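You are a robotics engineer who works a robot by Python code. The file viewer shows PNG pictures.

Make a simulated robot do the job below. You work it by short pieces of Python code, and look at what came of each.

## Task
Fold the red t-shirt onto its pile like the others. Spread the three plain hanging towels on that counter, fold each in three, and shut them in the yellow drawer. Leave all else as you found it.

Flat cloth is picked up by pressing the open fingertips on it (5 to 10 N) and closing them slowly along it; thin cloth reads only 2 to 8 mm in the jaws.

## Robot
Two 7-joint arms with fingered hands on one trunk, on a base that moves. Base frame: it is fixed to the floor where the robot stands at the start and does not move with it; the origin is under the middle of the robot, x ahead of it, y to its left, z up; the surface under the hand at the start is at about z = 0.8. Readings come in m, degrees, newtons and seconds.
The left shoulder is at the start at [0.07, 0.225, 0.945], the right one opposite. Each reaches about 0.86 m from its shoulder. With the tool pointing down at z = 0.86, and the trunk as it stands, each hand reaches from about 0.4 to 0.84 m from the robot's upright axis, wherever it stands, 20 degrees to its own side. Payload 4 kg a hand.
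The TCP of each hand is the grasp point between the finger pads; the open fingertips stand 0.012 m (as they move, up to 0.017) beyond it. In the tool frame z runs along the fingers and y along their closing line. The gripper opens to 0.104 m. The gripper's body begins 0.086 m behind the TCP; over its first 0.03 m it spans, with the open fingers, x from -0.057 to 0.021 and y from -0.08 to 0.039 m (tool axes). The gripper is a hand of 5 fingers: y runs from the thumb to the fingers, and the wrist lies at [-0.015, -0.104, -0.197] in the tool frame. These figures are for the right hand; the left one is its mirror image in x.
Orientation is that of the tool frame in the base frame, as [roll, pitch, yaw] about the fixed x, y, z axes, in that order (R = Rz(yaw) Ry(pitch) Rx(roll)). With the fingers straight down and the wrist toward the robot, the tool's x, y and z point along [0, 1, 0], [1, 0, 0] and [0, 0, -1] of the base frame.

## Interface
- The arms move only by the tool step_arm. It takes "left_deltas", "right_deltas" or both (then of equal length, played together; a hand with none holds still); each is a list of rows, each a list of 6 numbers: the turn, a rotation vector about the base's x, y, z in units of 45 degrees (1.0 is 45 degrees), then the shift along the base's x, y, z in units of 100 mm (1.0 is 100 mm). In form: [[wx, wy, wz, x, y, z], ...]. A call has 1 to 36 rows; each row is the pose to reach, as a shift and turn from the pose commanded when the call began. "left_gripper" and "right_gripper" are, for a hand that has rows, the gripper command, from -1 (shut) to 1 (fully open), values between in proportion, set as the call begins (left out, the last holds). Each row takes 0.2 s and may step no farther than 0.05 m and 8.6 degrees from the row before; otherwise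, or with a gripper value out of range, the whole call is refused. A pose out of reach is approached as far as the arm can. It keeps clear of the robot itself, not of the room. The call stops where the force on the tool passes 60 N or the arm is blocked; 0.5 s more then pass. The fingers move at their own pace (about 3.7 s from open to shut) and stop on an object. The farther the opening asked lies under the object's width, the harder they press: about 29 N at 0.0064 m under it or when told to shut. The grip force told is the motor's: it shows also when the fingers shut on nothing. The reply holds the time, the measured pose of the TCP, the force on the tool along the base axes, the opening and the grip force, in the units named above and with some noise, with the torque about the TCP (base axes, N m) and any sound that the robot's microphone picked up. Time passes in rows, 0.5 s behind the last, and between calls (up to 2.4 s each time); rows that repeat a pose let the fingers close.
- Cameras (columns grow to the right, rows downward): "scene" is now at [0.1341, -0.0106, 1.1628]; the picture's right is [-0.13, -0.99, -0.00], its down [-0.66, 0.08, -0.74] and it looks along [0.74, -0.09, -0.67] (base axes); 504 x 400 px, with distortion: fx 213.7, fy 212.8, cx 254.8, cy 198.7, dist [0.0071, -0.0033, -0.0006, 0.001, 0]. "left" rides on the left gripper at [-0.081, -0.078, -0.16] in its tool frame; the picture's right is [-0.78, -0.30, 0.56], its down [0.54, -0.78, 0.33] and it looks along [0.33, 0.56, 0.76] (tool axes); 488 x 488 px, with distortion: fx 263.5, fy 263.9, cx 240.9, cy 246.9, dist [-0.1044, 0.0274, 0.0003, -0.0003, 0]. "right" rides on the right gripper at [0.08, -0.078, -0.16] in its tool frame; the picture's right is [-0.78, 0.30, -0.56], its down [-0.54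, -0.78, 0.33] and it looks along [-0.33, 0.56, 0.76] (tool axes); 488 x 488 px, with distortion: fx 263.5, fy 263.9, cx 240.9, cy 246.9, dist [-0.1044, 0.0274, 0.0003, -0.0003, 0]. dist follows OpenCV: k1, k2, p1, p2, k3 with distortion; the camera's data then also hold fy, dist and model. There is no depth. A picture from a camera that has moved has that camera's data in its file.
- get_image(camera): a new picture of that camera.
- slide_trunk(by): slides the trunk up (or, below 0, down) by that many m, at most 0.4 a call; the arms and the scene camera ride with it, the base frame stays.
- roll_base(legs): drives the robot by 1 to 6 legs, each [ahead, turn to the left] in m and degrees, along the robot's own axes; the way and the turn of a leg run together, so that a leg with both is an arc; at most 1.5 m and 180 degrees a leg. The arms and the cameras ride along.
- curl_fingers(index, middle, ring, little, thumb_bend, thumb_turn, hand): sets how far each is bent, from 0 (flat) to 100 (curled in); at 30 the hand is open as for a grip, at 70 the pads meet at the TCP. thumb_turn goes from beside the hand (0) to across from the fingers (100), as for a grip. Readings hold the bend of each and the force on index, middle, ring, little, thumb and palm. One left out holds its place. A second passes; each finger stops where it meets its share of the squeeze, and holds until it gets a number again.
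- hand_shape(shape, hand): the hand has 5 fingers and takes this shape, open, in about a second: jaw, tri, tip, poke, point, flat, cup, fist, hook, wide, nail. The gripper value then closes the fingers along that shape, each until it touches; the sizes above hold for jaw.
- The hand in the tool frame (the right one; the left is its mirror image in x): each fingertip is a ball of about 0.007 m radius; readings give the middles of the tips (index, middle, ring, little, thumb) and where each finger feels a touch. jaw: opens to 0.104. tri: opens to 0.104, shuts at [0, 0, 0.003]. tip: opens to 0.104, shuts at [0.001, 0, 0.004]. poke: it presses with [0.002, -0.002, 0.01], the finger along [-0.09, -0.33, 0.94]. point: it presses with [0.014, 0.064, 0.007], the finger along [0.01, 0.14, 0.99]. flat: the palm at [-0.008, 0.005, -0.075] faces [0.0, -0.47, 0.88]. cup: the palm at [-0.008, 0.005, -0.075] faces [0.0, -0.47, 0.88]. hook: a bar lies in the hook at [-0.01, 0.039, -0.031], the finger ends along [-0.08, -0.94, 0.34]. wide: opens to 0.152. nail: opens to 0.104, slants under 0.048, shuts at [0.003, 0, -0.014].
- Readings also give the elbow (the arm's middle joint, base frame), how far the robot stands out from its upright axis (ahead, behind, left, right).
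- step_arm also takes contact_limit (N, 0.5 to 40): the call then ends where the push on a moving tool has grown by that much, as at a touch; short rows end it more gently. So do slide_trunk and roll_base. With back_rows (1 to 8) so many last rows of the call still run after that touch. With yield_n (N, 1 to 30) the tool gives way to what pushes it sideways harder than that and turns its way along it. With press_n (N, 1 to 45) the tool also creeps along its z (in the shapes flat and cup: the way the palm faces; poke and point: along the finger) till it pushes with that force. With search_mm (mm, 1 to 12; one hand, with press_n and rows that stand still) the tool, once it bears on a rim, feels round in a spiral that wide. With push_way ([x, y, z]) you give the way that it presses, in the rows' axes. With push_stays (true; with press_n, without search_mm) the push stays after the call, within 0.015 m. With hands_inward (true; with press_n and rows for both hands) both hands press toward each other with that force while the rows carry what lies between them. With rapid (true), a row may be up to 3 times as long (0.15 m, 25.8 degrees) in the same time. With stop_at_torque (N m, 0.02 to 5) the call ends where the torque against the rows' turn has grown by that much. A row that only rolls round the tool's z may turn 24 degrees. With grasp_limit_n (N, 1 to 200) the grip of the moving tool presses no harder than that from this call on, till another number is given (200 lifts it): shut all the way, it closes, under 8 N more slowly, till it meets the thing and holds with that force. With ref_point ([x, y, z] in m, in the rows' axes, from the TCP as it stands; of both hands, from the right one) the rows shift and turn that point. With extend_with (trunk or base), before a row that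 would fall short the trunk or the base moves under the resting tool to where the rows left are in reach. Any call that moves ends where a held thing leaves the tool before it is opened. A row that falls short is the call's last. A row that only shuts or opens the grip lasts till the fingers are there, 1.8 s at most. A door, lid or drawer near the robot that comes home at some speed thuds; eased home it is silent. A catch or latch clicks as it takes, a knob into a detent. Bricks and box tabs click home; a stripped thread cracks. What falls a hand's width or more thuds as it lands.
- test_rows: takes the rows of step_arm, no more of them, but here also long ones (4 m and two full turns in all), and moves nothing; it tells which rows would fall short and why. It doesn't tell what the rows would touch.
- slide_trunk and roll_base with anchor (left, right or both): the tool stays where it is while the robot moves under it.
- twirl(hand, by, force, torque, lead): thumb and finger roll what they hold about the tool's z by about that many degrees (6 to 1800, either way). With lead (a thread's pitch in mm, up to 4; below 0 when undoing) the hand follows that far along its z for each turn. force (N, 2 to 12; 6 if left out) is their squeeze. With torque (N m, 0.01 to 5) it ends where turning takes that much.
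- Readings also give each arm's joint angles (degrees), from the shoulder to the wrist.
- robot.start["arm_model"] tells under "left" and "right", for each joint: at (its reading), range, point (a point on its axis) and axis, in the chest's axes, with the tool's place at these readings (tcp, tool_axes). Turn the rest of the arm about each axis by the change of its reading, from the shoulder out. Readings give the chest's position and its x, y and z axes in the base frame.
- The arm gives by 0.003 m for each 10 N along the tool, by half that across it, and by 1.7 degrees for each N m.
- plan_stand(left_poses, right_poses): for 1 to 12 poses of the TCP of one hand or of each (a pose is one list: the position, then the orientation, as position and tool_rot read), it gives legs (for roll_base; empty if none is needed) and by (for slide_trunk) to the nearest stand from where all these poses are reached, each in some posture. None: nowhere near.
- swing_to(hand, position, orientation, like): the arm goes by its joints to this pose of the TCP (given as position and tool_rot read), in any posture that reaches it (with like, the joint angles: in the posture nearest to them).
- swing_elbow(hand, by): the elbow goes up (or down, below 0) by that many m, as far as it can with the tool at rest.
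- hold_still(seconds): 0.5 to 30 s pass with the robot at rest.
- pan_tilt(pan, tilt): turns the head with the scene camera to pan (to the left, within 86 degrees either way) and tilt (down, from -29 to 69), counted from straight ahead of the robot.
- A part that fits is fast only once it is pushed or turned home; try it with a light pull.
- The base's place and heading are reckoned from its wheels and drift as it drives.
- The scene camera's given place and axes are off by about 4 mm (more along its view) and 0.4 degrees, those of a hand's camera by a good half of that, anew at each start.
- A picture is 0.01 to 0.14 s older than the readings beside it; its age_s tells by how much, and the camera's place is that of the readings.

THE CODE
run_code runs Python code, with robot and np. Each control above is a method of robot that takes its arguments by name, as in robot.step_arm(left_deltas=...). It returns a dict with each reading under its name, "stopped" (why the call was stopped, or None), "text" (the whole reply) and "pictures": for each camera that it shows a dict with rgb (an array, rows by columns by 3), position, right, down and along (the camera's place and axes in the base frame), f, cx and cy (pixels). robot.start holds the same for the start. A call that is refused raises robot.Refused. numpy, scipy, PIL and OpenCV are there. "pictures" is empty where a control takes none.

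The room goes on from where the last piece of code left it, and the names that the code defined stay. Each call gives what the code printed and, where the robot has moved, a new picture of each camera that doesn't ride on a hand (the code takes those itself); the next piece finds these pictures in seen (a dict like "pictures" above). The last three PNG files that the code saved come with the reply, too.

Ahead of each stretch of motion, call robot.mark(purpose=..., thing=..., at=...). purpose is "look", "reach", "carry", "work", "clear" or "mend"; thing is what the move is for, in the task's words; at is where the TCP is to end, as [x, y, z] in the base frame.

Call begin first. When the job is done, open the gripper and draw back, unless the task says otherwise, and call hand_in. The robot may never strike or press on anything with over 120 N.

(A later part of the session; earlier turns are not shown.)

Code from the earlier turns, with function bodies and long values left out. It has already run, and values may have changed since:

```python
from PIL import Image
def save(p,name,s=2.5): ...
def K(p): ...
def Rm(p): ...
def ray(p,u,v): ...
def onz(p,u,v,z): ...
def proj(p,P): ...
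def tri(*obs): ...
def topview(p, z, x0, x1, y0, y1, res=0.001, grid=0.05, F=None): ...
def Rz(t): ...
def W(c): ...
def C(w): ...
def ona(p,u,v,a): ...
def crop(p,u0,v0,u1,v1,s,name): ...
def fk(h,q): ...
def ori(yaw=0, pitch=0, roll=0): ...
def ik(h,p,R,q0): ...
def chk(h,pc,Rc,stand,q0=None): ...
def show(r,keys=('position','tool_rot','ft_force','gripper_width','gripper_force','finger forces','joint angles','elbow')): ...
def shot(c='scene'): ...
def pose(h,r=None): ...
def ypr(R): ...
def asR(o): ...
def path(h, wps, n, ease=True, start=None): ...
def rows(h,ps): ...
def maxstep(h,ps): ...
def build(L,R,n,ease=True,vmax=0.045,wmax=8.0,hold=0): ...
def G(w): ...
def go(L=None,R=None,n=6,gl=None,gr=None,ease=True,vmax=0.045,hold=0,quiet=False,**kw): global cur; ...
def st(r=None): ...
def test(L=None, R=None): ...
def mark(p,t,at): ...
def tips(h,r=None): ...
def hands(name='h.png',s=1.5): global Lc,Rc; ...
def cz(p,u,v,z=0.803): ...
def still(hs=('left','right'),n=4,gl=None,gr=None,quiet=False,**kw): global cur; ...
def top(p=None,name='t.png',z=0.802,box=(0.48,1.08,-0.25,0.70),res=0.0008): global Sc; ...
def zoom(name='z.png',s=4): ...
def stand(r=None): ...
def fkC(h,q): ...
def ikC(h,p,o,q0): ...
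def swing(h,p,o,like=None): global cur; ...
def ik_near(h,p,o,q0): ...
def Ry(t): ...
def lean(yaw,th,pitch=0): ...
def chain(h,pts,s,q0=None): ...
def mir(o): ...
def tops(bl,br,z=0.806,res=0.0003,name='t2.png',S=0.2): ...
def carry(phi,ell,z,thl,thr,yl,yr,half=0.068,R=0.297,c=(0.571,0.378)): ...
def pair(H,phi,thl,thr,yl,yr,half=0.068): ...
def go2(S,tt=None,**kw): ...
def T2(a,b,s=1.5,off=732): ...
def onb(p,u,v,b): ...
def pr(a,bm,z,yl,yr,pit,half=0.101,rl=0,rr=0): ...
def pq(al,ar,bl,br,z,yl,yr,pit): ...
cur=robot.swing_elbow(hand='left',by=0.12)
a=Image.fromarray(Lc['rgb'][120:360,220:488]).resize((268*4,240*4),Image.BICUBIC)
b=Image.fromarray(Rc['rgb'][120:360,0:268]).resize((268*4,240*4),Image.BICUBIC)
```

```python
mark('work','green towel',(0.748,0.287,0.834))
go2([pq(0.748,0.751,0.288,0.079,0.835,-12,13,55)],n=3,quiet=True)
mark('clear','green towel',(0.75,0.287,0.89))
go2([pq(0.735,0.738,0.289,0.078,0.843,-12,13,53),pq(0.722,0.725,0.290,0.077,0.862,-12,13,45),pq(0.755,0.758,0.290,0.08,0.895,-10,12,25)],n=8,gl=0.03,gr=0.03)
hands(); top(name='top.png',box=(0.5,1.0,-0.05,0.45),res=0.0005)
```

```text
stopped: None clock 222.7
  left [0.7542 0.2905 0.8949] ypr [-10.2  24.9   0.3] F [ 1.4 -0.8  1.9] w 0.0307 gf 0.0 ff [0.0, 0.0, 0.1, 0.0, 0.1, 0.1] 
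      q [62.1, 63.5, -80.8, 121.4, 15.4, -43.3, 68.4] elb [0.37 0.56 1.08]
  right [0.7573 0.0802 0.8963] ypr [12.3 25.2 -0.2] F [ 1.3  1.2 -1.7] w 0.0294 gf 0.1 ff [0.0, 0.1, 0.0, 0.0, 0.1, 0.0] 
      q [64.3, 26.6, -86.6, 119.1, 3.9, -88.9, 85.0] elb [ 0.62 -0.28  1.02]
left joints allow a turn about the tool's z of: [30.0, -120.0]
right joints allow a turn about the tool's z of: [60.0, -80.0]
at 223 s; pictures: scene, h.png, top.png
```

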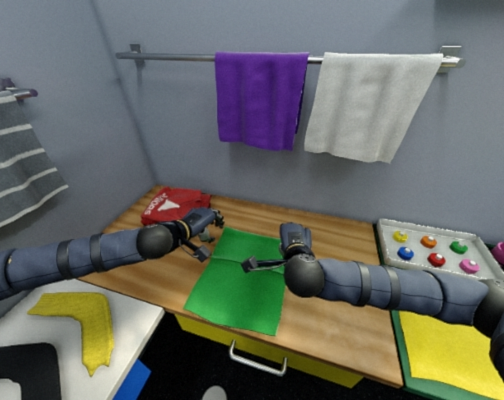

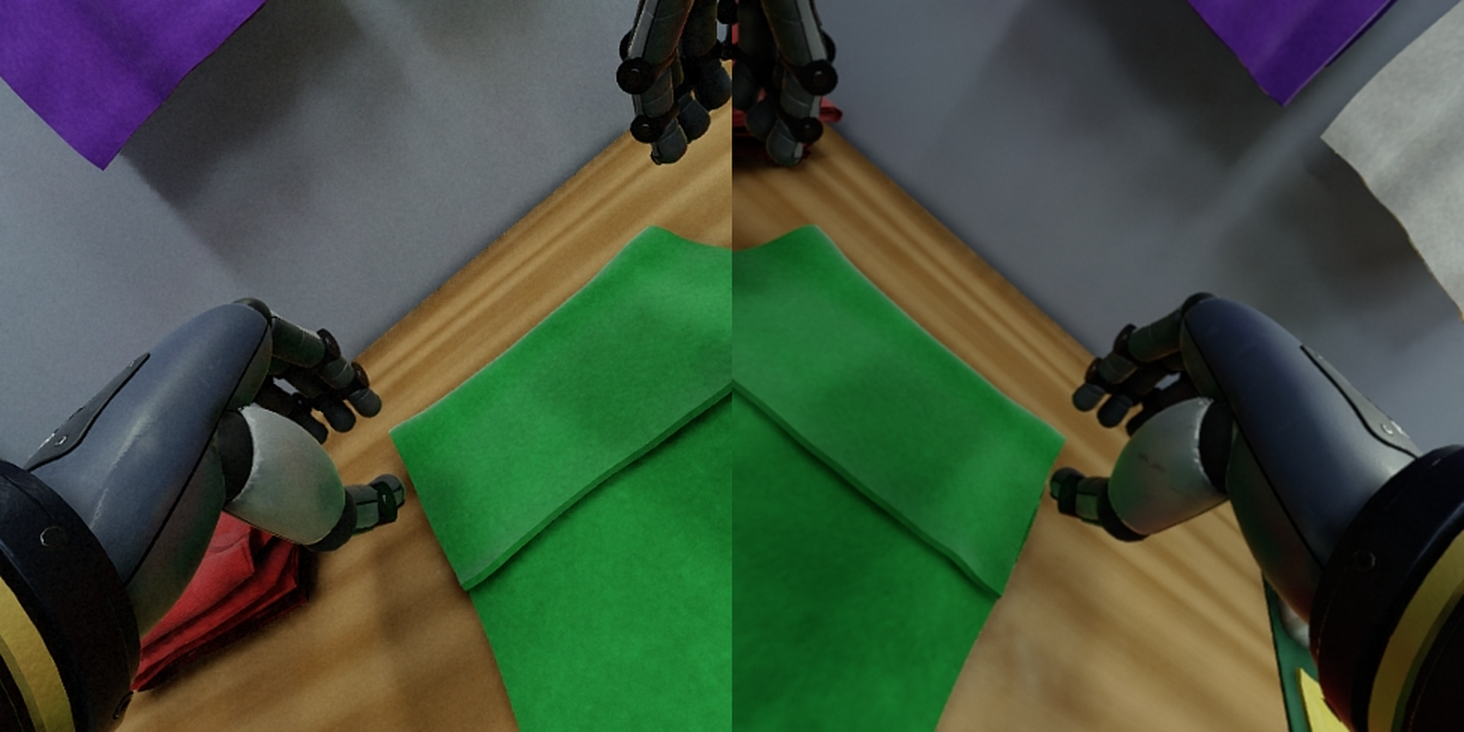

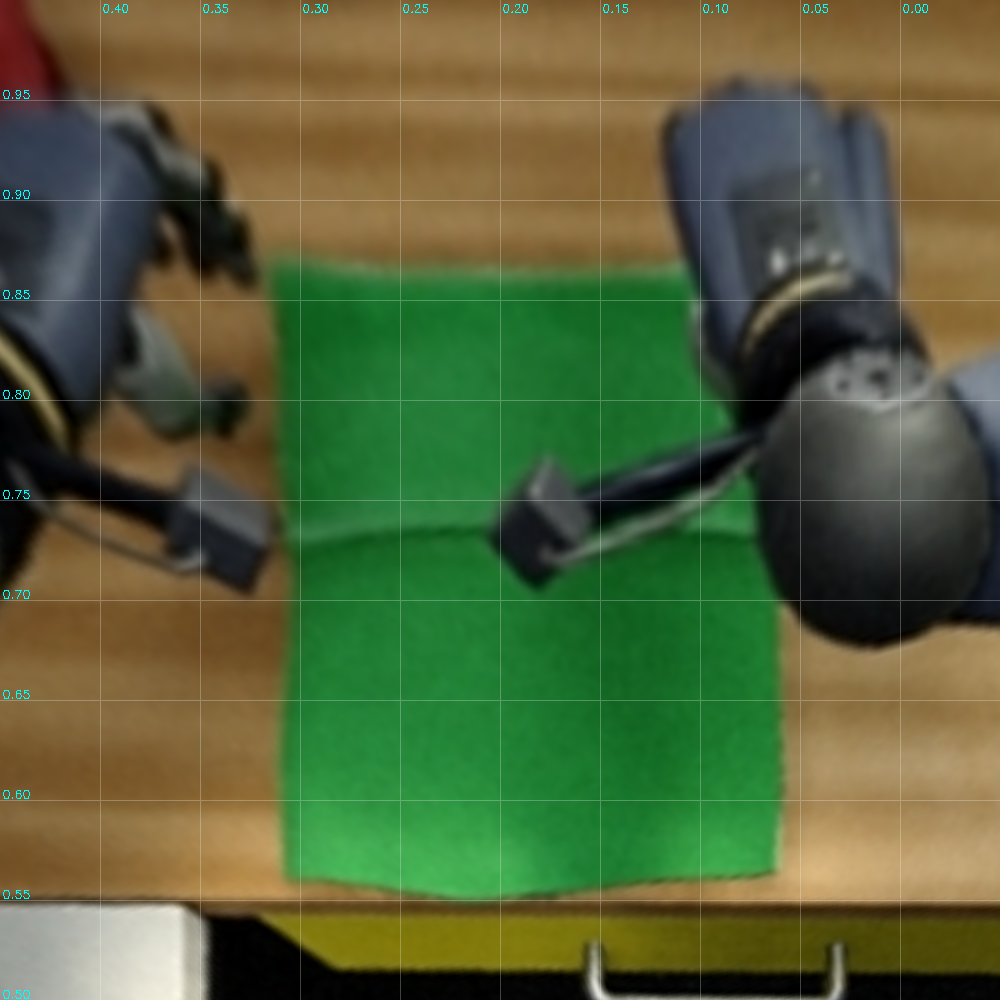

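```python
print(T2((391,432),(815,226)),T2((652,226),(1064,438)),T2((555,322),(905,322)))
print(cz(Lc,465/1.5,587/1.5,0.808),cz(Rc,(1001-732)/1.5,595/1.5,0.808))
print(stand())
s0=(0.226,0.023,7.9,1.149)
for s in (s0,(0.19,0.018,7.9,1.15),(0.16,0.014,7.9,1.15),(0.16,0.014,7.9,1.2)):
    print(s)
    S=[pq(0.85,0.85,0.287,0.08,0.816,-6,10,-9),pq(0.81,0.81,0.287,0.08,0.88,-7,10,5),pq(0.72,0.72,0.287,0.08,0.935,-9,11,20),pq(0.63,0.63,0.287,0.08,0.89,-11,12,32),pq(0.575,0.575,0.287,0.08,0.835,-12,13,40)]
    chain('left',[x[0] for x in S],s); chain('right',[x[1] for x in S],s)
```

```text
(array([0.841, 0.302, 0.828]), [0.0016, 0.0016]) (array([0.835, 0.069, 0.829]), [0.0013, 0.0013]) (array([0.759, 0.184, 0.88 ]), [0.0015, 0.0015])
[0.7172 0.3025 0.808 ] [0.7225 0.0579 0.808 ]
(np.float64(0.226148504936645), np.float64(0.02294479712092136), np.float64(7.93382576847566), np.float64(1.1488))
(0.226, 0.023, 7.9, 1.149)
  l [0.85  0.287 0.816] err 0.0 marg 52 q [ 67.  33. -74.  75.  58. -63.  29.] elb [0.51 0.46 1.04] wr [0.78 0.31 1.03]
  l [0.81  0.287 0.88 ] err 0.0 marg 43 q [ 65.  47. -70. 101.  47. -60.  42.] elb [0.45 0.51 1.05] wr [0.69 0.32 1.07]
  l [0.72  0.287 0.935] err 0.0 marg 15 q [ 52.  64. -60. 129.  31. -56.  55.] elb [0.35 0.56 1.06] wr [0.56 0.33 1.08]
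  l [0.63  0.287 0.89 ] err 0.0 marg 2 q [  6.  76. -40. 142. -13. -42.  78.] elb [0.25 0.57 1.06] wr [0.44 0.34 1.  ]
  l [0.575 0.287 0.835] err 0.0 marg 7 q [ -6.  78. -53. 137. -63. -45. 112.] elb [0.22 0.57 1.07] wr [0.38 0.34 0.92]
  r [0.85  0.08  0.816] err 0.0 marg 40 q [ 73.  17. -85.  76.  50. -71.  62.] elb [ 0.64 -0.22  1.06] wr [0.78 0.05 1.03]
  r [0.81 0.08 0.88] err 0.0 marg 38 q [ 79.  24. -91. 100.  38. -77.  81.] elb [ 0.64 -0.26  1.09] wr [0.69 0.04 1.07]
  r [0.72  0.08  0.935] err 0.0 marg 19 q [  92.   23. -105.  125.   28.  -91.  106.] elb [ 0.65 -0.26  1.16] wr [0.56 0.03 1.08]
  r [0.63 0.08 0.89] err 0.1 marg 10 q [  34.   19.  -81.  134.  -32. -103.   69.] elb [ 0.52 -0.25  0.89] wr [0.44 0.03 1.  ]
  r [0.575 0.08  0.835] err 0.0 marg 16 q [ -2.  18. -72. 128. -66. -76.  65.] elb [ 0.34 -0.28  0.83] wr [0.38 0.02 0.92]
(0.19, 0.018, 7.9, 1.15)
  l [0.85  0.287 0.816] err 0.0 marg 50 q [ 69.  27. -72.  62.  60. -62.  21.] elb [0.49 0.42 1.05] wr [0.78 0.31 1.03]
  l [0.81  0.287 0.88 ] err 0.0 marg 52 q [ 65.  42. -69.  92.  49. -59.  36.] elb [0.43 0.49 1.05] wr [0.69 0.32 1.07]
  l [0.72  0.287 0.935] err 0.0 marg 22 q [ 54.  60. -60. 122.  33. -55.  51.] elb [0.34 0.55 1.05] wr [0.56 0.33 1.08]
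  l [0.63  0.287 0.89 ] err 0.0 marg 8 q [ 10.  69. -38. 136.  -4. -40.  68.] elb [0.22 0.56 1.03] wr [0.44 0.34 1.  ]
  l [0.575 0.287 0.835] err 0.0 marg 10 q [ -9.  72. -41. 134. -54. -37. 105.] elb [0.18 0.56 1.04] wr [0.38 0.34 0.92]
  r [0.85  0.08  0.816] err 0.0 marg 35 q [ 73.  12. -82.  64.  51. -68.  54.] elb [ 0.61 -0.2   1.05] wr [0.78 0.05 1.03]
  r [0.81 0.08 0.88] err 0.0 marg 41 q [ 77.  21. -87.  91.  38. -74.  74.] elb [ 0.61 -0.25  1.08] wr [0.69 0.04 1.07]
  r [0.72  0.08  0.935] err 0.0 marg 25 q [ 87.  24. -99. 119.  25. -88.  98.] elb [ 0.61 -0.27  1.13] wr [0.56 0.03 1.08]
  r [0.63 0.08 0.89] err 0.1 marg 14 q [  44.   21.  -84.  130.  -22. -101.   76.] elb [ 0.52 -0.27  0.93] wr [0.44 0.03 1.  ]
  r [0.575 0.08  0.835] err 0.0 marg 18 q [  2.  17. -67. 126. -60. -73.  64.] elb [ 0.32 -0.27  0.83] wr [0.38 0.02 0.92]
(0.16, 0.014, 7.9, 1.15)
  l [0.85  0.287 0.816] err 0.0 marg 44 q [ 71.  21. -72.  50.  63. -59.  14.] elb [0.48 0.39 1.05] wr [0.78 0.31 1.03]
  l [0.81  0.287 0.88 ] err 0.0 marg 58 q [ 66.  38. -67.  83.  50. -57.  31.] elb [0.42 0.47 1.05] wr [0.69 0.32 1.07]
  l [0.72  0.287 0.935] err 0.0 marg 28 q [ 56.  57. -61. 116.  36. -53.  47.] elb [0.33 0.53 1.05] wr [0.56 0.33 1.08]
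  l [0.63  0.287 0.89 ] err 0.0 marg 13 q [ 15.  65. -38. 131.   3. -40.  61.] elb [0.21 0.55 1.01] wr [0.44 0.34 1.  ]
  l [0.575 0.287 0.835] err 0.0 marg 14 q [-10.  66. -33. 130. -44. -30.  94.] elb [0.15 0.54 1.  ] wr [0.38 0.34 0.92]
  r [0.85  0.08  0.816] err 0.0 marg 31 q [ 73.   8. -80.  52.  52. -65.  47.] elb [ 0.58 -0.18  1.06] wr [0.78 0.05 1.03]
  r [0.81 0.08 0.88] err 0.0 marg 42 q [ 76.  19. -84.  84.  38. -71.  68.] elb [ 0.58 -0.24  1.07] wr [0.69 0.04 1.07]
  r [0.72  0.08  0.935] err 0.0 marg 30 q [ 83.  25. -94. 113.  24. -85.  91.] elb [ 0.58 -0.28  1.11] wr [0.56 0.03 1.08]
  r [0.63 0.08 0.89] err 0.0 marg 18 q [ 42.  21. -78. 126. -21. -95.  73.] elb [ 0.48 -0.27  0.92] wr [0.44 0.03 1.  ]
  r [0.575 0.08  0.835] err 0.0 marg 21 q [ 11.  19. -70. 123. -53. -77.  67.] elb [ 0.34 -0.28  0.84] wr [0.38 0.02 0.92]
(0.16, 0.014, 7.9, 1.2)
  l [0.85  0.287 0.816] err 0.0 marg 41 q [ 66.  18. -67.  43.  59. -55.  10.] elb [0.48 0.37 1.07] wr [0.78 0.31 1.03]
  l [0.81  0.287 0.88 ] err 0.0 marg 59 q [ 59.  36. -63.  80.  45. -54.  29.] elb [0.41 0.46 1.06] wr [0.69 0.32 1.07]
  l [0.72  0.287 0.935] err 0.0 marg 31 q [ 46.  54. -57. 113.  29. -50.  46.] elb [0.32 0.52 1.06] wr [0.56 0.33 1.08]
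  l [0.63  0.287 0.89 ] err 0.0 marg 18 q [ 12.  62. -42. 126.  -8. -35.  67.] elb [0.21 0.54 1.04] wr [0.44 0.34 1.  ]
  l [0.575 0.287 0.835] err 0.0 marg 22 q [-13.  58. -32. 122. -56. -25.  99.] elb [0.14 0.52 1.02] wr [0.38 0.34 0.92]
  r [0.85  0.08  0.816] err 0.0 marg 28 q [ 68.   5. -79.  46.  48. -60.  45.] elb [ 0.57 -0.17  1.08] wr [0.78 0.05 1.03]
  r [0.81 0.08 0.88] err 0.0 marg 41 q [ 67.  18. -80.  81.  30. -69.  67.] elb [ 0.57 -0.24  1.08] wr [0.69 0.04 1.07]
  r [0.72  0.08  0.935] err 0.0 marg 30 q [ 66.  24. -85. 111.  12. -85.  83.] elb [ 0.56 -0.28  1.08] wr [0.56 0.03 1.08]
  r [0.63 0.08 0.89] err 0.0 marg 23 q [ 26.  20. -69. 121. -32. -83.  67.] elb [ 0.42 -0.27  0.92] wr [0.44 0.03 1.  ]
  r [0.575 0.08  0.835] err 0.0 marg 28 q [  2.  17. -64. 116. -61. -65.  71.] elb [ 0.29 -0.28  0.88] wr [0.38 0.02 0.92]
at 223 s; pictures: none, as the robot has not moved
```

```python
for s in ((0.226,0.023,7.9,1.21),(0.226,0.023,7.9,1.25)):
    print(s)
    S=[pq(0.84,0.84,0.285,0.085,0.816,-9,12,-9),pq(0.80,0.80,0.285,0.085,0.88,-9,12,5),pq(0.715,0.715,0.285,0.085,0.92,-10,12,18),pq(0.63,0.63,0.285,0.085,0.885,-12,13,32),pq(0.578,0.578,0.285,0.085,0.835,-13,14,40)]
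    chain('left',[x[0] for x in S],s); chain('right',[x[1] for x in S],s)
print([l for l in cur['text'].split('\n') if l.startswith(('trunk','stands','chest'))])
```

```text
(0.226, 0.023, 7.9, 1.21)
  l [0.84  0.285 0.816] err 0.0 marg 54 q [ 58.  31. -69.  72.  53. -59.  23.] elb [0.49 0.44 1.06] wr [0.77 0.31 1.03]
  l [0.8   0.285 0.88 ] err 0.0 marg 45 q [ 53.  45. -64.  99.  40. -56.  38.] elb [0.43 0.5  1.07] wr [0.68 0.32 1.07]
  l [0.715 0.285 0.92 ] err 0.0 marg 19 q [ 37.  60. -55. 125.  22. -51.  52.] elb [0.34 0.55 1.07] wr [0.56 0.33 1.08]
  l [0.63  0.285 0.885] err 0.0 marg 11 q [  4.  70. -48. 133. -29. -37.  85.] elb [0.24 0.56 1.08] wr [0.44 0.34 1.  ]
  l [0.578 0.285 0.835] err 0.0 marg 18 q [-10.  69. -52. 126. -73. -40. 118.] elb [0.21 0.55 1.08] wr [0.38 0.35 0.92]
  r [0.84  0.085 0.816] err 0.0 marg 38 q [ 64.  15. -81.  72.  41. -68.  58.] elb [ 0.62 -0.21  1.07] wr [0.77 0.06 1.03]
  r [0.8   0.085 0.88 ] err 0.0 marg 40 q [ 66.  23. -85.  98.  27. -75.  76.] elb [ 0.62 -0.26  1.08] wr [0.68 0.05 1.07]
  r [0.715 0.085 0.92 ] err 0.0 marg 22 q [ 59.  24. -86. 120.   6. -93.  84.] elb [ 0.6  -0.27  1.05] wr [0.56 0.04 1.08]
  r [0.63  0.085 0.885] err 0.0 marg 18 q [ 15.  19. -72. 126. -43. -84.  65.] elb [ 0.43 -0.27  0.9 ] wr [0.45 0.03 1.  ]
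  r [0.578 0.085 0.835] err 0.0 marg 26 q [ -7.  19. -67. 118. -71. -66.  74.] elb [ 0.31 -0.28  0.89] wr [0.38 0.02 0.92]
(0.226, 0.023, 7.9, 1.25)
  l [0.84  0.285 0.816] err 0.0 marg 52 q [ 54.  29. -67.  67.  50. -55.  21.] elb [0.49 0.43 1.08] wr [0.77 0.31 1.03]
  l [0.8   0.285 0.88 ] err 0.0 marg 49 q [ 47.  43. -62.  95.  36. -53.  36.] elb [0.42 0.49 1.08] wr [0.68 0.32 1.07]
  l [0.715 0.285 0.92 ] err 0.0 marg 23 q [ 27.  56. -50. 121.  17. -48.  49.] elb [0.33 0.53 1.08] wr [0.56 0.33 1.08]
  l [0.63  0.285 0.885] err 0.0 marg 17 q [ -1.  65. -46. 127. -36. -34.  87.] elb [0.23 0.55 1.1 ] wr [0.44 0.34 1.  ]
  l [0.578 0.285 0.835] err 0.0 marg 26 q [ -9.  64. -54. 118. -81. -39. 123.] elb [0.21 0.54 1.09] wr [0.38 0.35 0.92]
  r [0.84  0.085 0.816] err 0.0 marg 36 q [ 58.  13. -78.  67.  37. -64.  56.] elb [ 0.61 -0.2   1.08] wr [0.77 0.06 1.03]
  r [0.8   0.085 0.88 ] err 0.0 marg 41 q [ 57.  21. -80.  94.  20. -74.  72.] elb [ 0.6  -0.25  1.08] wr [0.68 0.05 1.07]
  r [0.715 0.085 0.92 ] err 0.0 marg 27 q [ 43.  23. -76. 117.  -6. -88.  74.] elb [ 0.55 -0.27  1.02] wr [0.56 0.04 1.08]
  r [0.63  0.085 0.885] err 0.0 marg 24 q [  7.  19. -67. 120. -48. -75.  67.] elb [ 0.39 -0.27  0.94] wr [0.45 0.03 1.  ]
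  r [0.578 0.085 0.835] err 0.0 marg 33 q [ -9.  18. -65. 111. -75. -61.  81.] elb [ 0.3  -0.28  0.93] wr [0.38 0.02 0.92]
['trunk travel left (down, up): [-0.644, 0.296]', 'stands out: [0.61, 0.27, 0.58, 0.42]', 'chest position: [0.2169, -0.068, 1.1488]', 'chest axes: [[0.9647, -0.2633, 0.0004], [0.2633, 0.9647, 0.0], [-0.0003, 0.0001, 1.0]]']
at 223 s; pictures: none, as the robot has not moved
```

```python
mark('reach','green towel',(0.84,0.285,0.845))
cur=robot.slide_trunk(by=0.10,anchor='both'); st()
go2([pq(0.815,0.812,0.286,0.084,0.885,-9,12,5),pq(0.842,0.837,0.285,0.085,0.848,-9,12,-9)],n=7,gl=0.048,gr=0.048)
hands(); print(tips('left').round(3),tips('right').round(3))
```

```text
stopped: None clock 224.7
  left [0.7549 0.2899 0.8944] ypr [-10.2  24.9   0.2] F [ 0.3 -1.   2. ] w 0.0307 gf 0.1 ff [0.1, 0.1, 0.0, 0.0, 0.0, 0.0] 
      q [49.2, 58.4, -81.2, 111.7, -4.1, -36.9, 78.8] elb [0.37 0.54 1.12]
  right [0.7583 0.0803 0.8949] ypr [12.3 25.2 -0.2] F [ 1.   1.7 -1.1] w 0.0294 gf 0.1 ff [0.0, 0.0, 0.0, 0.1, 0.0, 0.0] 
      q [56.4, 25.7, -94.0, 109.4, -7.7, -80.4, 92.3] elb [ 0.6  -0.28  1.08]
stopped: None clock 226.6
  left [0.8421 0.2852 0.8478] ypr [-9.1 -8.8 -0.2] F [-0.2 -0.5  3. ] w 0.0469 gf 0.0 ff [0.0, 0.0, 0.0, 0.0, 0.0, 0.0] 
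      q [73.5, 32.5, -97.1, 70.9, 66.2, -45.3, 32.1] elb [0.52 0.45 1.16]
  right [0.8372 0.0852 0.8481] ypr [11.9 -9.3  0.2] F [ 1.  -0.6  0.1] w 0.0459 gf 0.0 ff [0.0, 0.1, 0.0, 0.0, 0.0, 0.0] 
      q [64.6, 15.0, -84.3, 72.1, 42.9, -66.1, 60.5] elb [ 0.63 -0.22  1.11]
left joints allow a turn about the tool's z of: [60.0, -100.0]
right joints allow a turn about the tool's z of: [70.0, -90.0]
[[0.872 0.276 0.838]
 [0.873 0.292 0.839]
 [0.877 0.307 0.843]
 [0.882 0.322 0.855]
 [0.811 0.29  0.85 ]] [[0.865 0.097 0.839]
 [0.869 0.081 0.839]
 [0.873 0.064 0.842]
 [0.88  0.05  0.855]
 [0.806 0.079 0.85 ]]
at 227 s; pictures: scene, h.png
```

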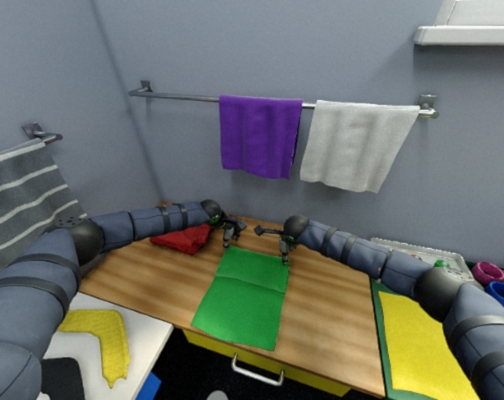

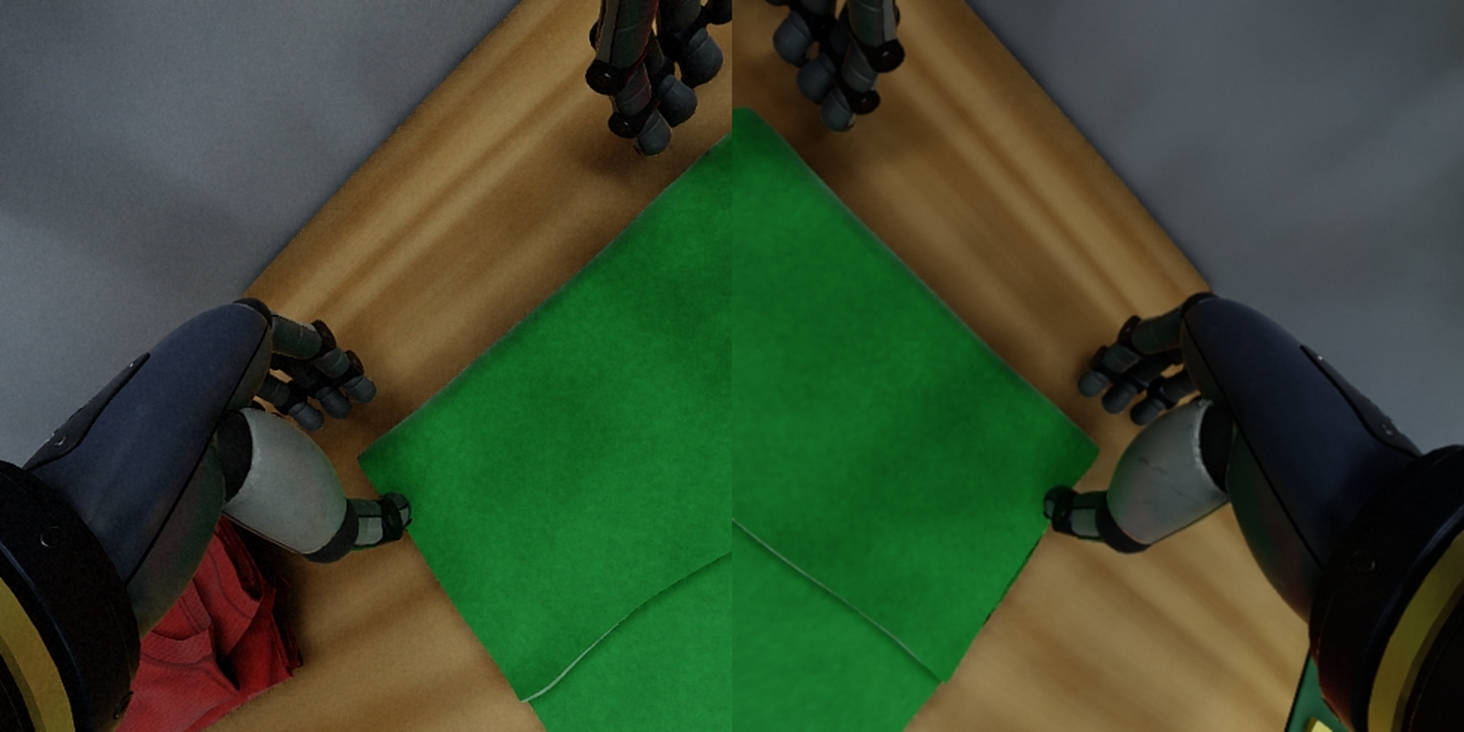

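```python
for z in (0.81,0.82,0.828):
    print(z,cz(Lc,359/1.5,457/1.5,z),cz(Rc,(1098-732)/1.5,451/1.5,z),cz(Lc,560/1.5,290/1.5,z),cz(Rc,(905-732)/1.5,265/1.5,z))
```

```text
0.81 [0.8531 0.3098 0.81  ] [0.8537 0.0607 0.81  ] [0.8506 0.165  0.81  ] [0.8543 0.2108 0.81  ]
0.82 [0.8495 0.3051 0.82  ] [0.8497 0.0651 0.82  ] [0.847  0.1673 0.82  ] [0.8502 0.208  0.82  ]
0.828 [0.8465 0.3014 0.828 ] [0.8465 0.0686 0.828 ] [0.8442 0.1692 0.828 ] [0.847  0.2057 0.828 ]
at 227 s; pictures: none, as the robot has not moved
```

```python
mark('reach','green towel',(0.838,0.285,0.816))
go2([pq(0.839,0.838,0.285,0.085,0.8205,-9,12,-9)],n=3,quiet=True)
go2([pq(0.838,0.837,0.285,0.085,0.8160,-9,12,-9)],n=8,gl=0,gr=0,ease=False)
hands()
```

```text
stopped: None clock 229.7
  left [0.8375 0.285  0.8173] ypr [-9.  -9.3  0.1] F [ 2.1 -1.1  3.8] w 0.0 gf 9.6 ff [0.0, 0.1, 0.0, 0.1, 0.0, 0.1] 
      q [70.4, 31.0, -97.3, 67.8, 64.8, -43.0, 31.9] elb [0.52 0.44 1.15]
  right [0.8364 0.0856 0.8175] ypr [11.9 -8.7  0.1] F [0.1 2.  0.9] w 0.0 gf 28.7 ff [0.0, 0.0, 0.1, 0.0, 0.0, 0.0] 
      q [61.9, 13.7, -84.9, 68.6, 40.1, -62.6, 60.8] elb [ 0.62 -0.21  1.1 ]
left joints allow a turn about the tool's z of: [60.0, -90.0]
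right joints allow a turn about the tool's z of: [70.0, -80.0]
at 230 s; pictures: scene, h.png
```

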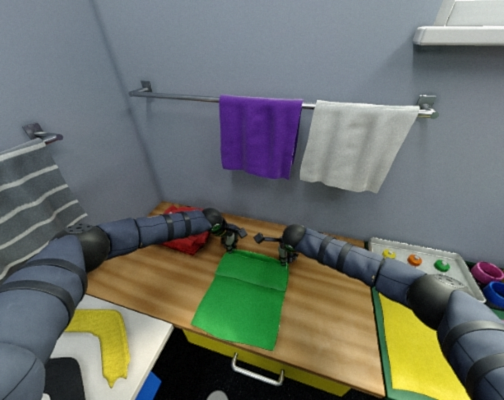

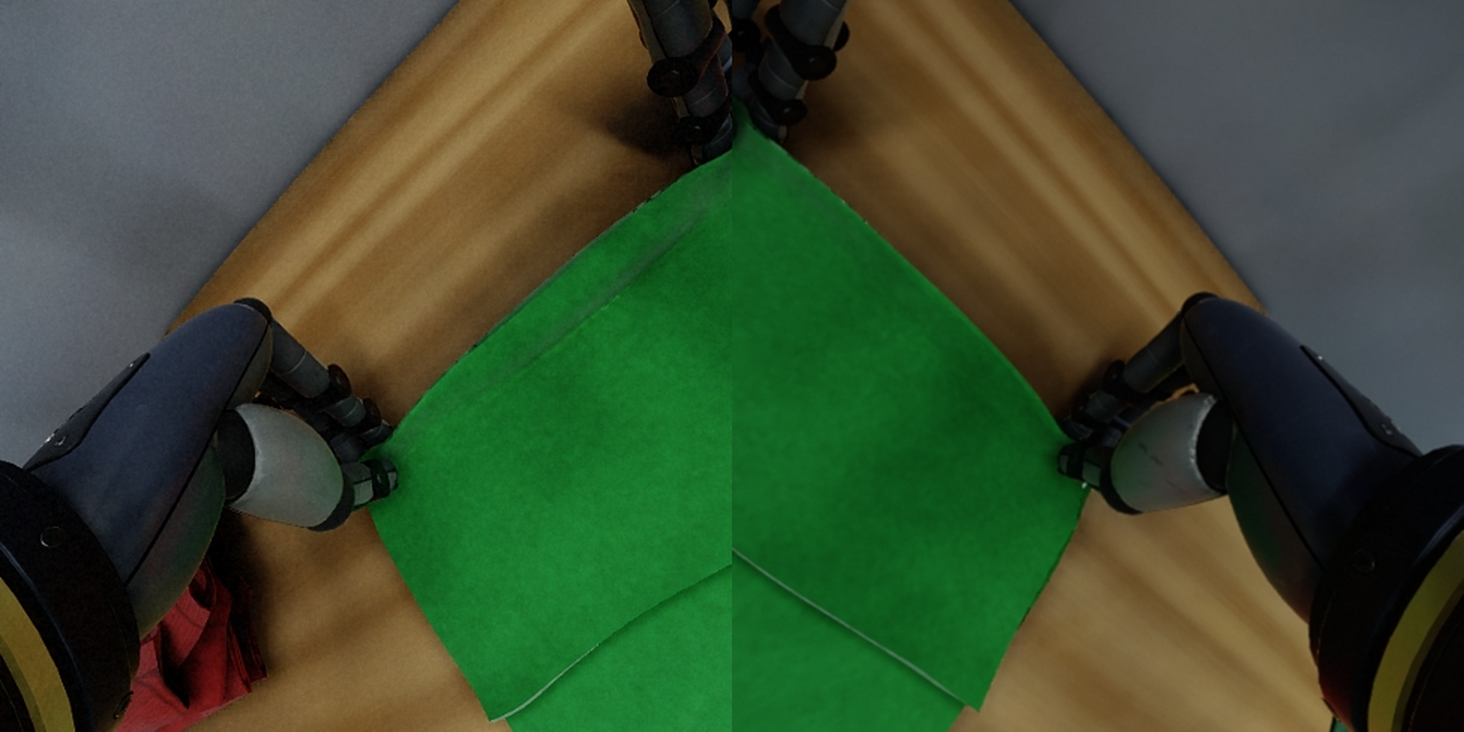

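```python
mark('work','green towel',(0.578,0.285,0.835))
go2([pq(0.826,0.825,0.285,0.085,0.85,-9,12,-3),pq(0.79,0.79,0.285,0.085,0.89,-9,12,6),pq(0.72,0.72,0.285,0.085,0.915,-10,12,18)],n=9)
hands(); top(name='top.png',box=(0.5,1.0,-0.05,0.45),res=0.0006)
```

```text
stopped: None clock 233.3
  left [0.7197 0.286  0.9139] ypr [-9.9 18.3 -0.4] F [ 2.3 -1.6  4.3] w 0.0 gf 28.8 ff [0.0, 0.0, 0.0, 0.0, 0.1, 0.0] 
      q [58.7, 62.2, -89.0, 119.7, 8.2, -43.0, 74.9] elb [0.37 0.56 1.16]
  right [0.7205 0.0842 0.9136] ypr [12.2 17.6  0.2] F [ 0.3  1.6 -0.5] w 0.0 gf 28.8 ff [0.0, 0.0, 0.0, 0.0, 0.0, 0.0] 
      q [58.6, 24.7, -92.3, 115.6, 3.1, -87.2, 89.7] elb [ 0.6  -0.27  1.09]
left joints allow a turn about the tool's z of: [50.0, -120.0]
right joints allow a turn about the tool's z of: [40.0, -90.0]
at 233 s; pictures: scene, h.png, top.png
```

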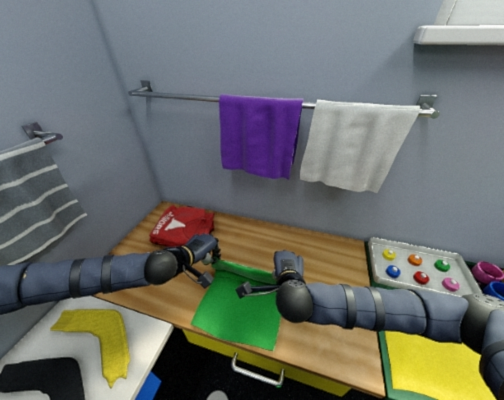

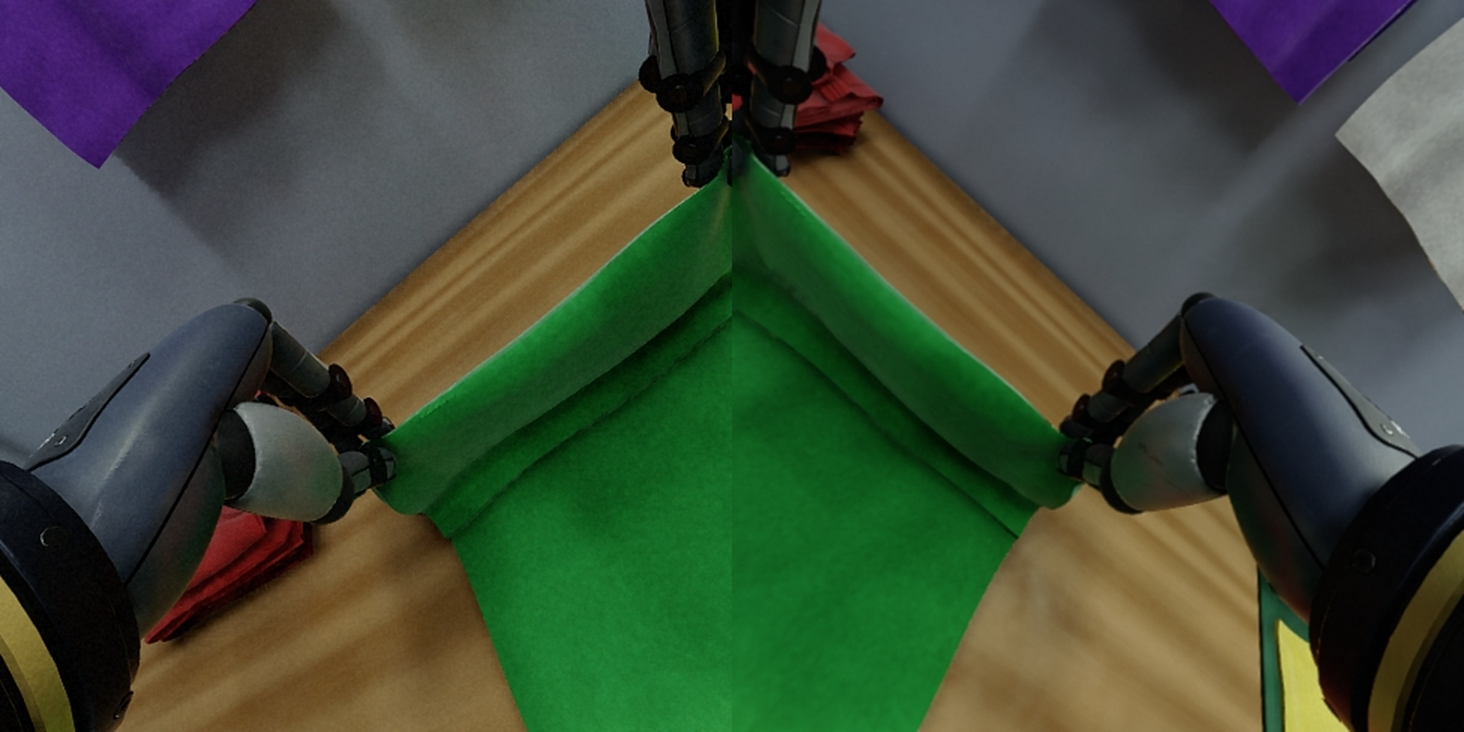

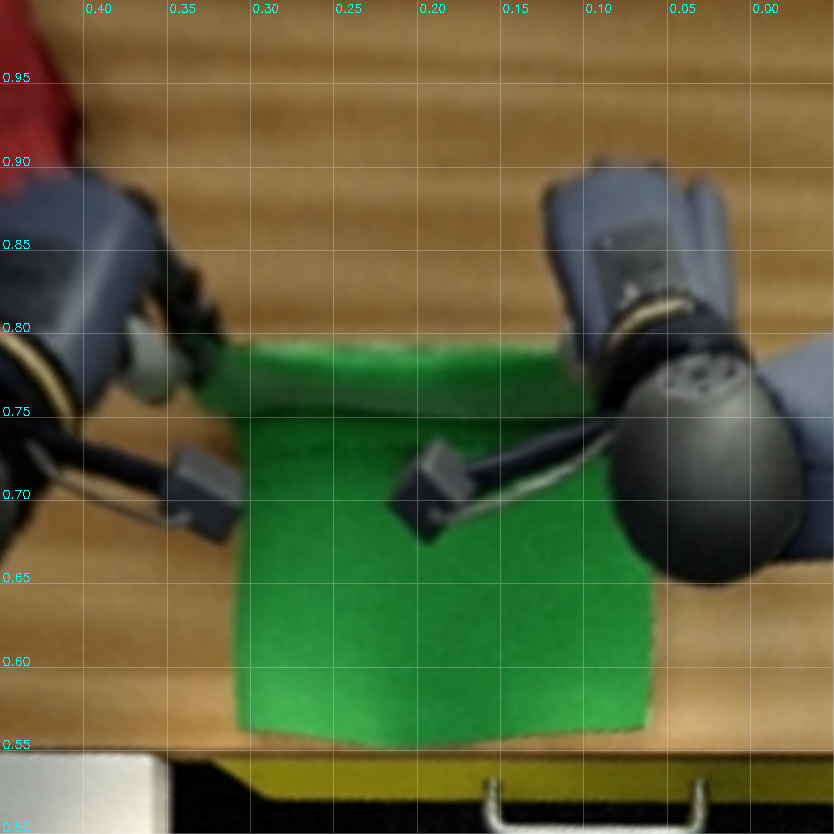

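```python
go2([pq(0.66,0.66,0.285,0.085,0.905,-11,12,26),pq(0.612,0.612,0.285,0.085,0.872,-12,13,34),pq(0.585,0.585,0.285,0.085,0.838,-13,14,40)],n=8)
hands(); top(name='top.png',box=(0.45,0.85,-0.05,0.45),res=0.0005)
```

```text
stopped: None clock 235.6
  left [0.5848 0.285  0.8374] ypr [-13.   39.7   0.4] F [3.  0.9 2.5] w 0.0 gf 29.3 ff [0.0, 0.1, 0.0, 0.0, 0.0, 0.0] 
      q [22.7, 68.4, -90.5, 119.1, -74.3, -51.9, 125.3] elb [0.28 0.56 1.12]
  right [0.5845 0.0857 0.8381] ypr [14.  40.2 -0.1] F [-0.1  0.9 -1.5] w 0.0 gf 29.1 ff [0.0, 0.1, 0.0, 0.0, 0.0, 0.0] 
      q [35.6, 18.9, -112.0, 111.4, -48.7, -100.5, 101.3] elb [ 0.52 -0.25  0.98]
left joints allow a turn about the tool's z of: [90.0, -170.0]
right joints allow a turn about the tool's z of: [90.0, -170.0]
at 236 s; pictures: scene, h.png, top.png
```

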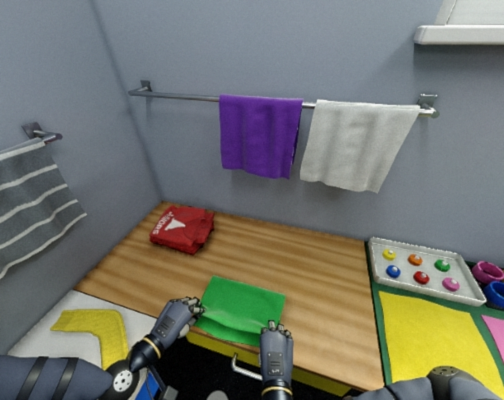

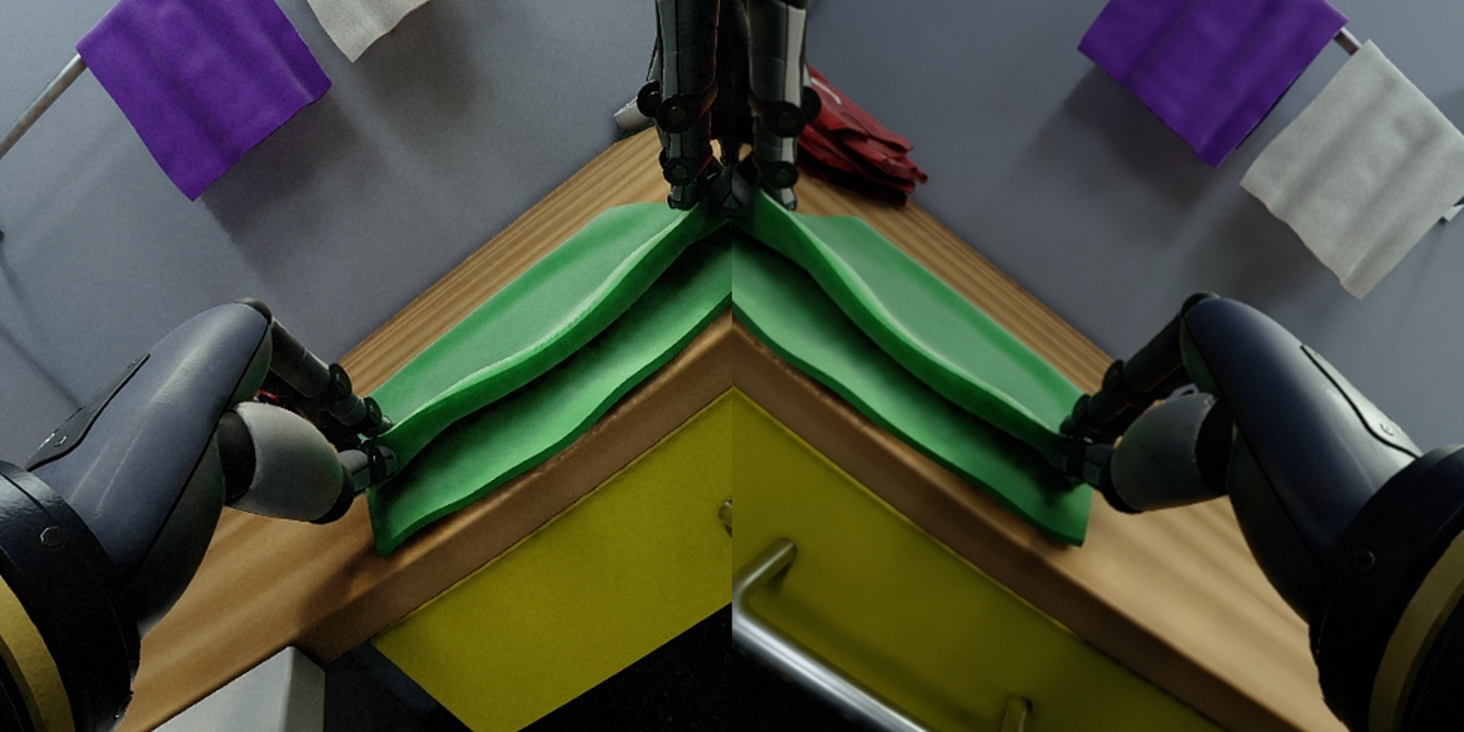

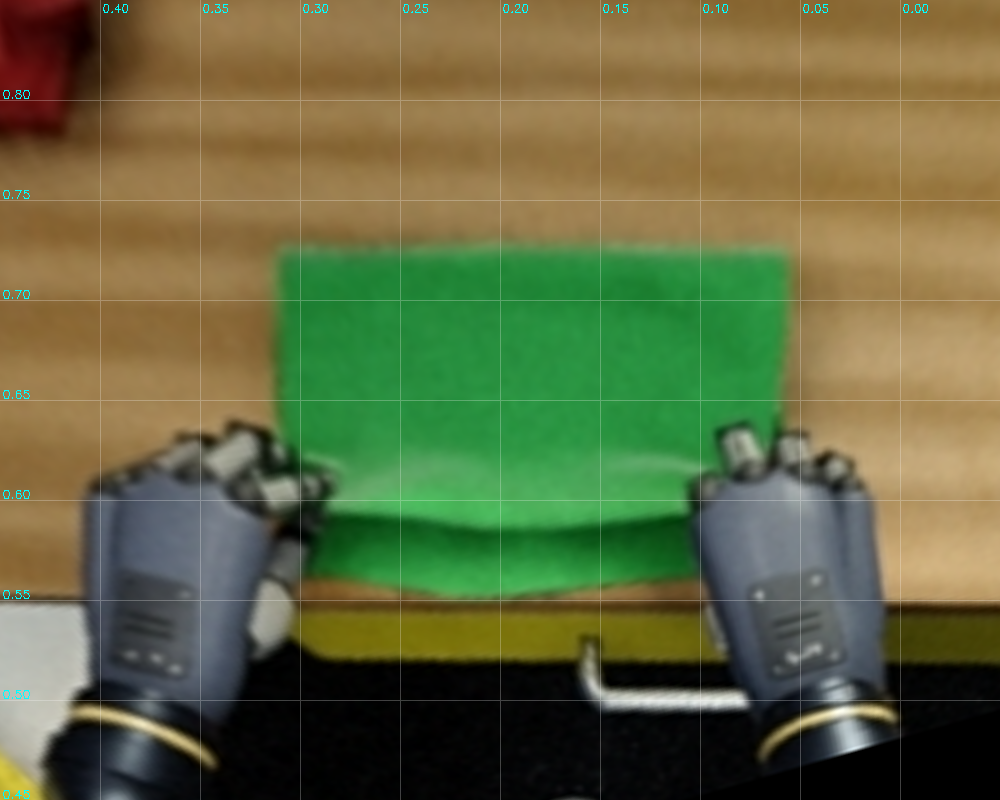

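```python
go2([pq(0.572,0.572,0.285,0.085,0.833,-13,14,42)],n=2,quiet=True)
mark('clear','green towel',(0.57,0.27,0.89))
go2([pq(0.556,0.556,0.286,0.084,0.838,-13,14,42),pq(0.542,0.542,0.287,0.08,0.858,-13,14,37),pq(0.575,0.56,0.28,0.04,0.895,-8,14,20)],n=8,gl=0.036,gr=0.036)
hands(); top(name='top.png',box=(0.45,0.85,-0.05,0.45),res=0.0005)
s=(0.226,0.023,7.9,1.25)
for yw in (0,15):
    chain('left',[((0.635,0.25,0.86),ori(yw,0)),((0.635,0.25,0.825),ori(yw,0)),((0.635,0.39,0.825),ori(yw,0)),((0.635,0.53,0.825),ori(yw,0))],s)
```

```text
stopped: None clock 238.6
  left [0.5751 0.2798 0.8949] ypr [-8.1 19.9 -0.2] F [0.6 2.7 3.1] w 0.0373 gf 0.1 ff [0.0, 0.0, 0.0, 0.1, 0.0, 0.0] 
      q [34.1, 74.7, -86.5, 139.5, -22.4, -52.5, 90.0] elb [0.28 0.57 1.16]
  right [0.5556 0.0474 0.8897] ypr [14.1 22.2 -0.2] F [-0.5  1.9 -1.1] w 0.036 gf 0.0 ff [0.0, 0.0, 0.0, 0.0, 0.0, 0.1] 
      q [27.3, 26.9, -94.2, 133.6, -34.5, -100.6, 80.5] elb [ 0.48 -0.3   0.98]
right hand out of reach, approached as far as the arm can: row 8 (row 8: the arm would meet the robot's body; short by 0.009 m and 2.0 degrees)
left joints allow a turn about the tool's z of: [40.0, -70.0]
right joints allow a turn about the tool's z of: [0.0, -130.0]
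  l [0.635 0.25  0.86 ] err 0.0 marg 18 q [ 38.  53. -71. 126.  18. -70.  67.] elb [0.36 0.53 1.09] wr [0.53 0.26 1.06]
  l [0.635 0.25  0.825] err 0.0 marg 23 q [ 29.  50. -66. 121.  13. -67.  64.] elb [0.35 0.51 1.06] wr [0.53 0.26 1.02]
  l [0.635 0.39  0.825] err 0.0 marg 30 q [ 17.  67. -49. 114.  28. -46.  49.] elb [0.28 0.56 1.12] wr [0.53 0.4  1.02]
  l [0.635 0.53  0.825] err 0.0 marg 47 q [ 14.  76. -44.  97.  58. -28.  20.] elb [0.26 0.57 1.17] wr [0.53 0.54 1.02]
  l [0.635 0.25  0.86 ] err 0.0 marg 18 q [ 45.  50. -81. 126.  15. -82.  86.] elb [0.39 0.51 1.09] wr [0.53 0.24 1.06]
  l [0.635 0.25  0.825] err 0.0 marg 23 q [ 33.  47. -72. 121.   9. -79.  81.] elb [0.37 0.5  1.05] wr [0.53 0.24 1.02]
  l [0.635 0.39  0.825] err 0.0 marg 27 q [ 21.  65. -54. 117.  19. -58.  69.] elb [0.29 0.55 1.11] wr [0.53 0.38 1.02]
  l [0.635 0.53  0.825] err 0.0 marg 43 q [ 15.  76. -45. 101.  37. -36.  52.] elb [0.26 0.57 1.16] wr [0.53 0.52 1.02]
at 239 s; pictures: scene, h.png, top.png
```

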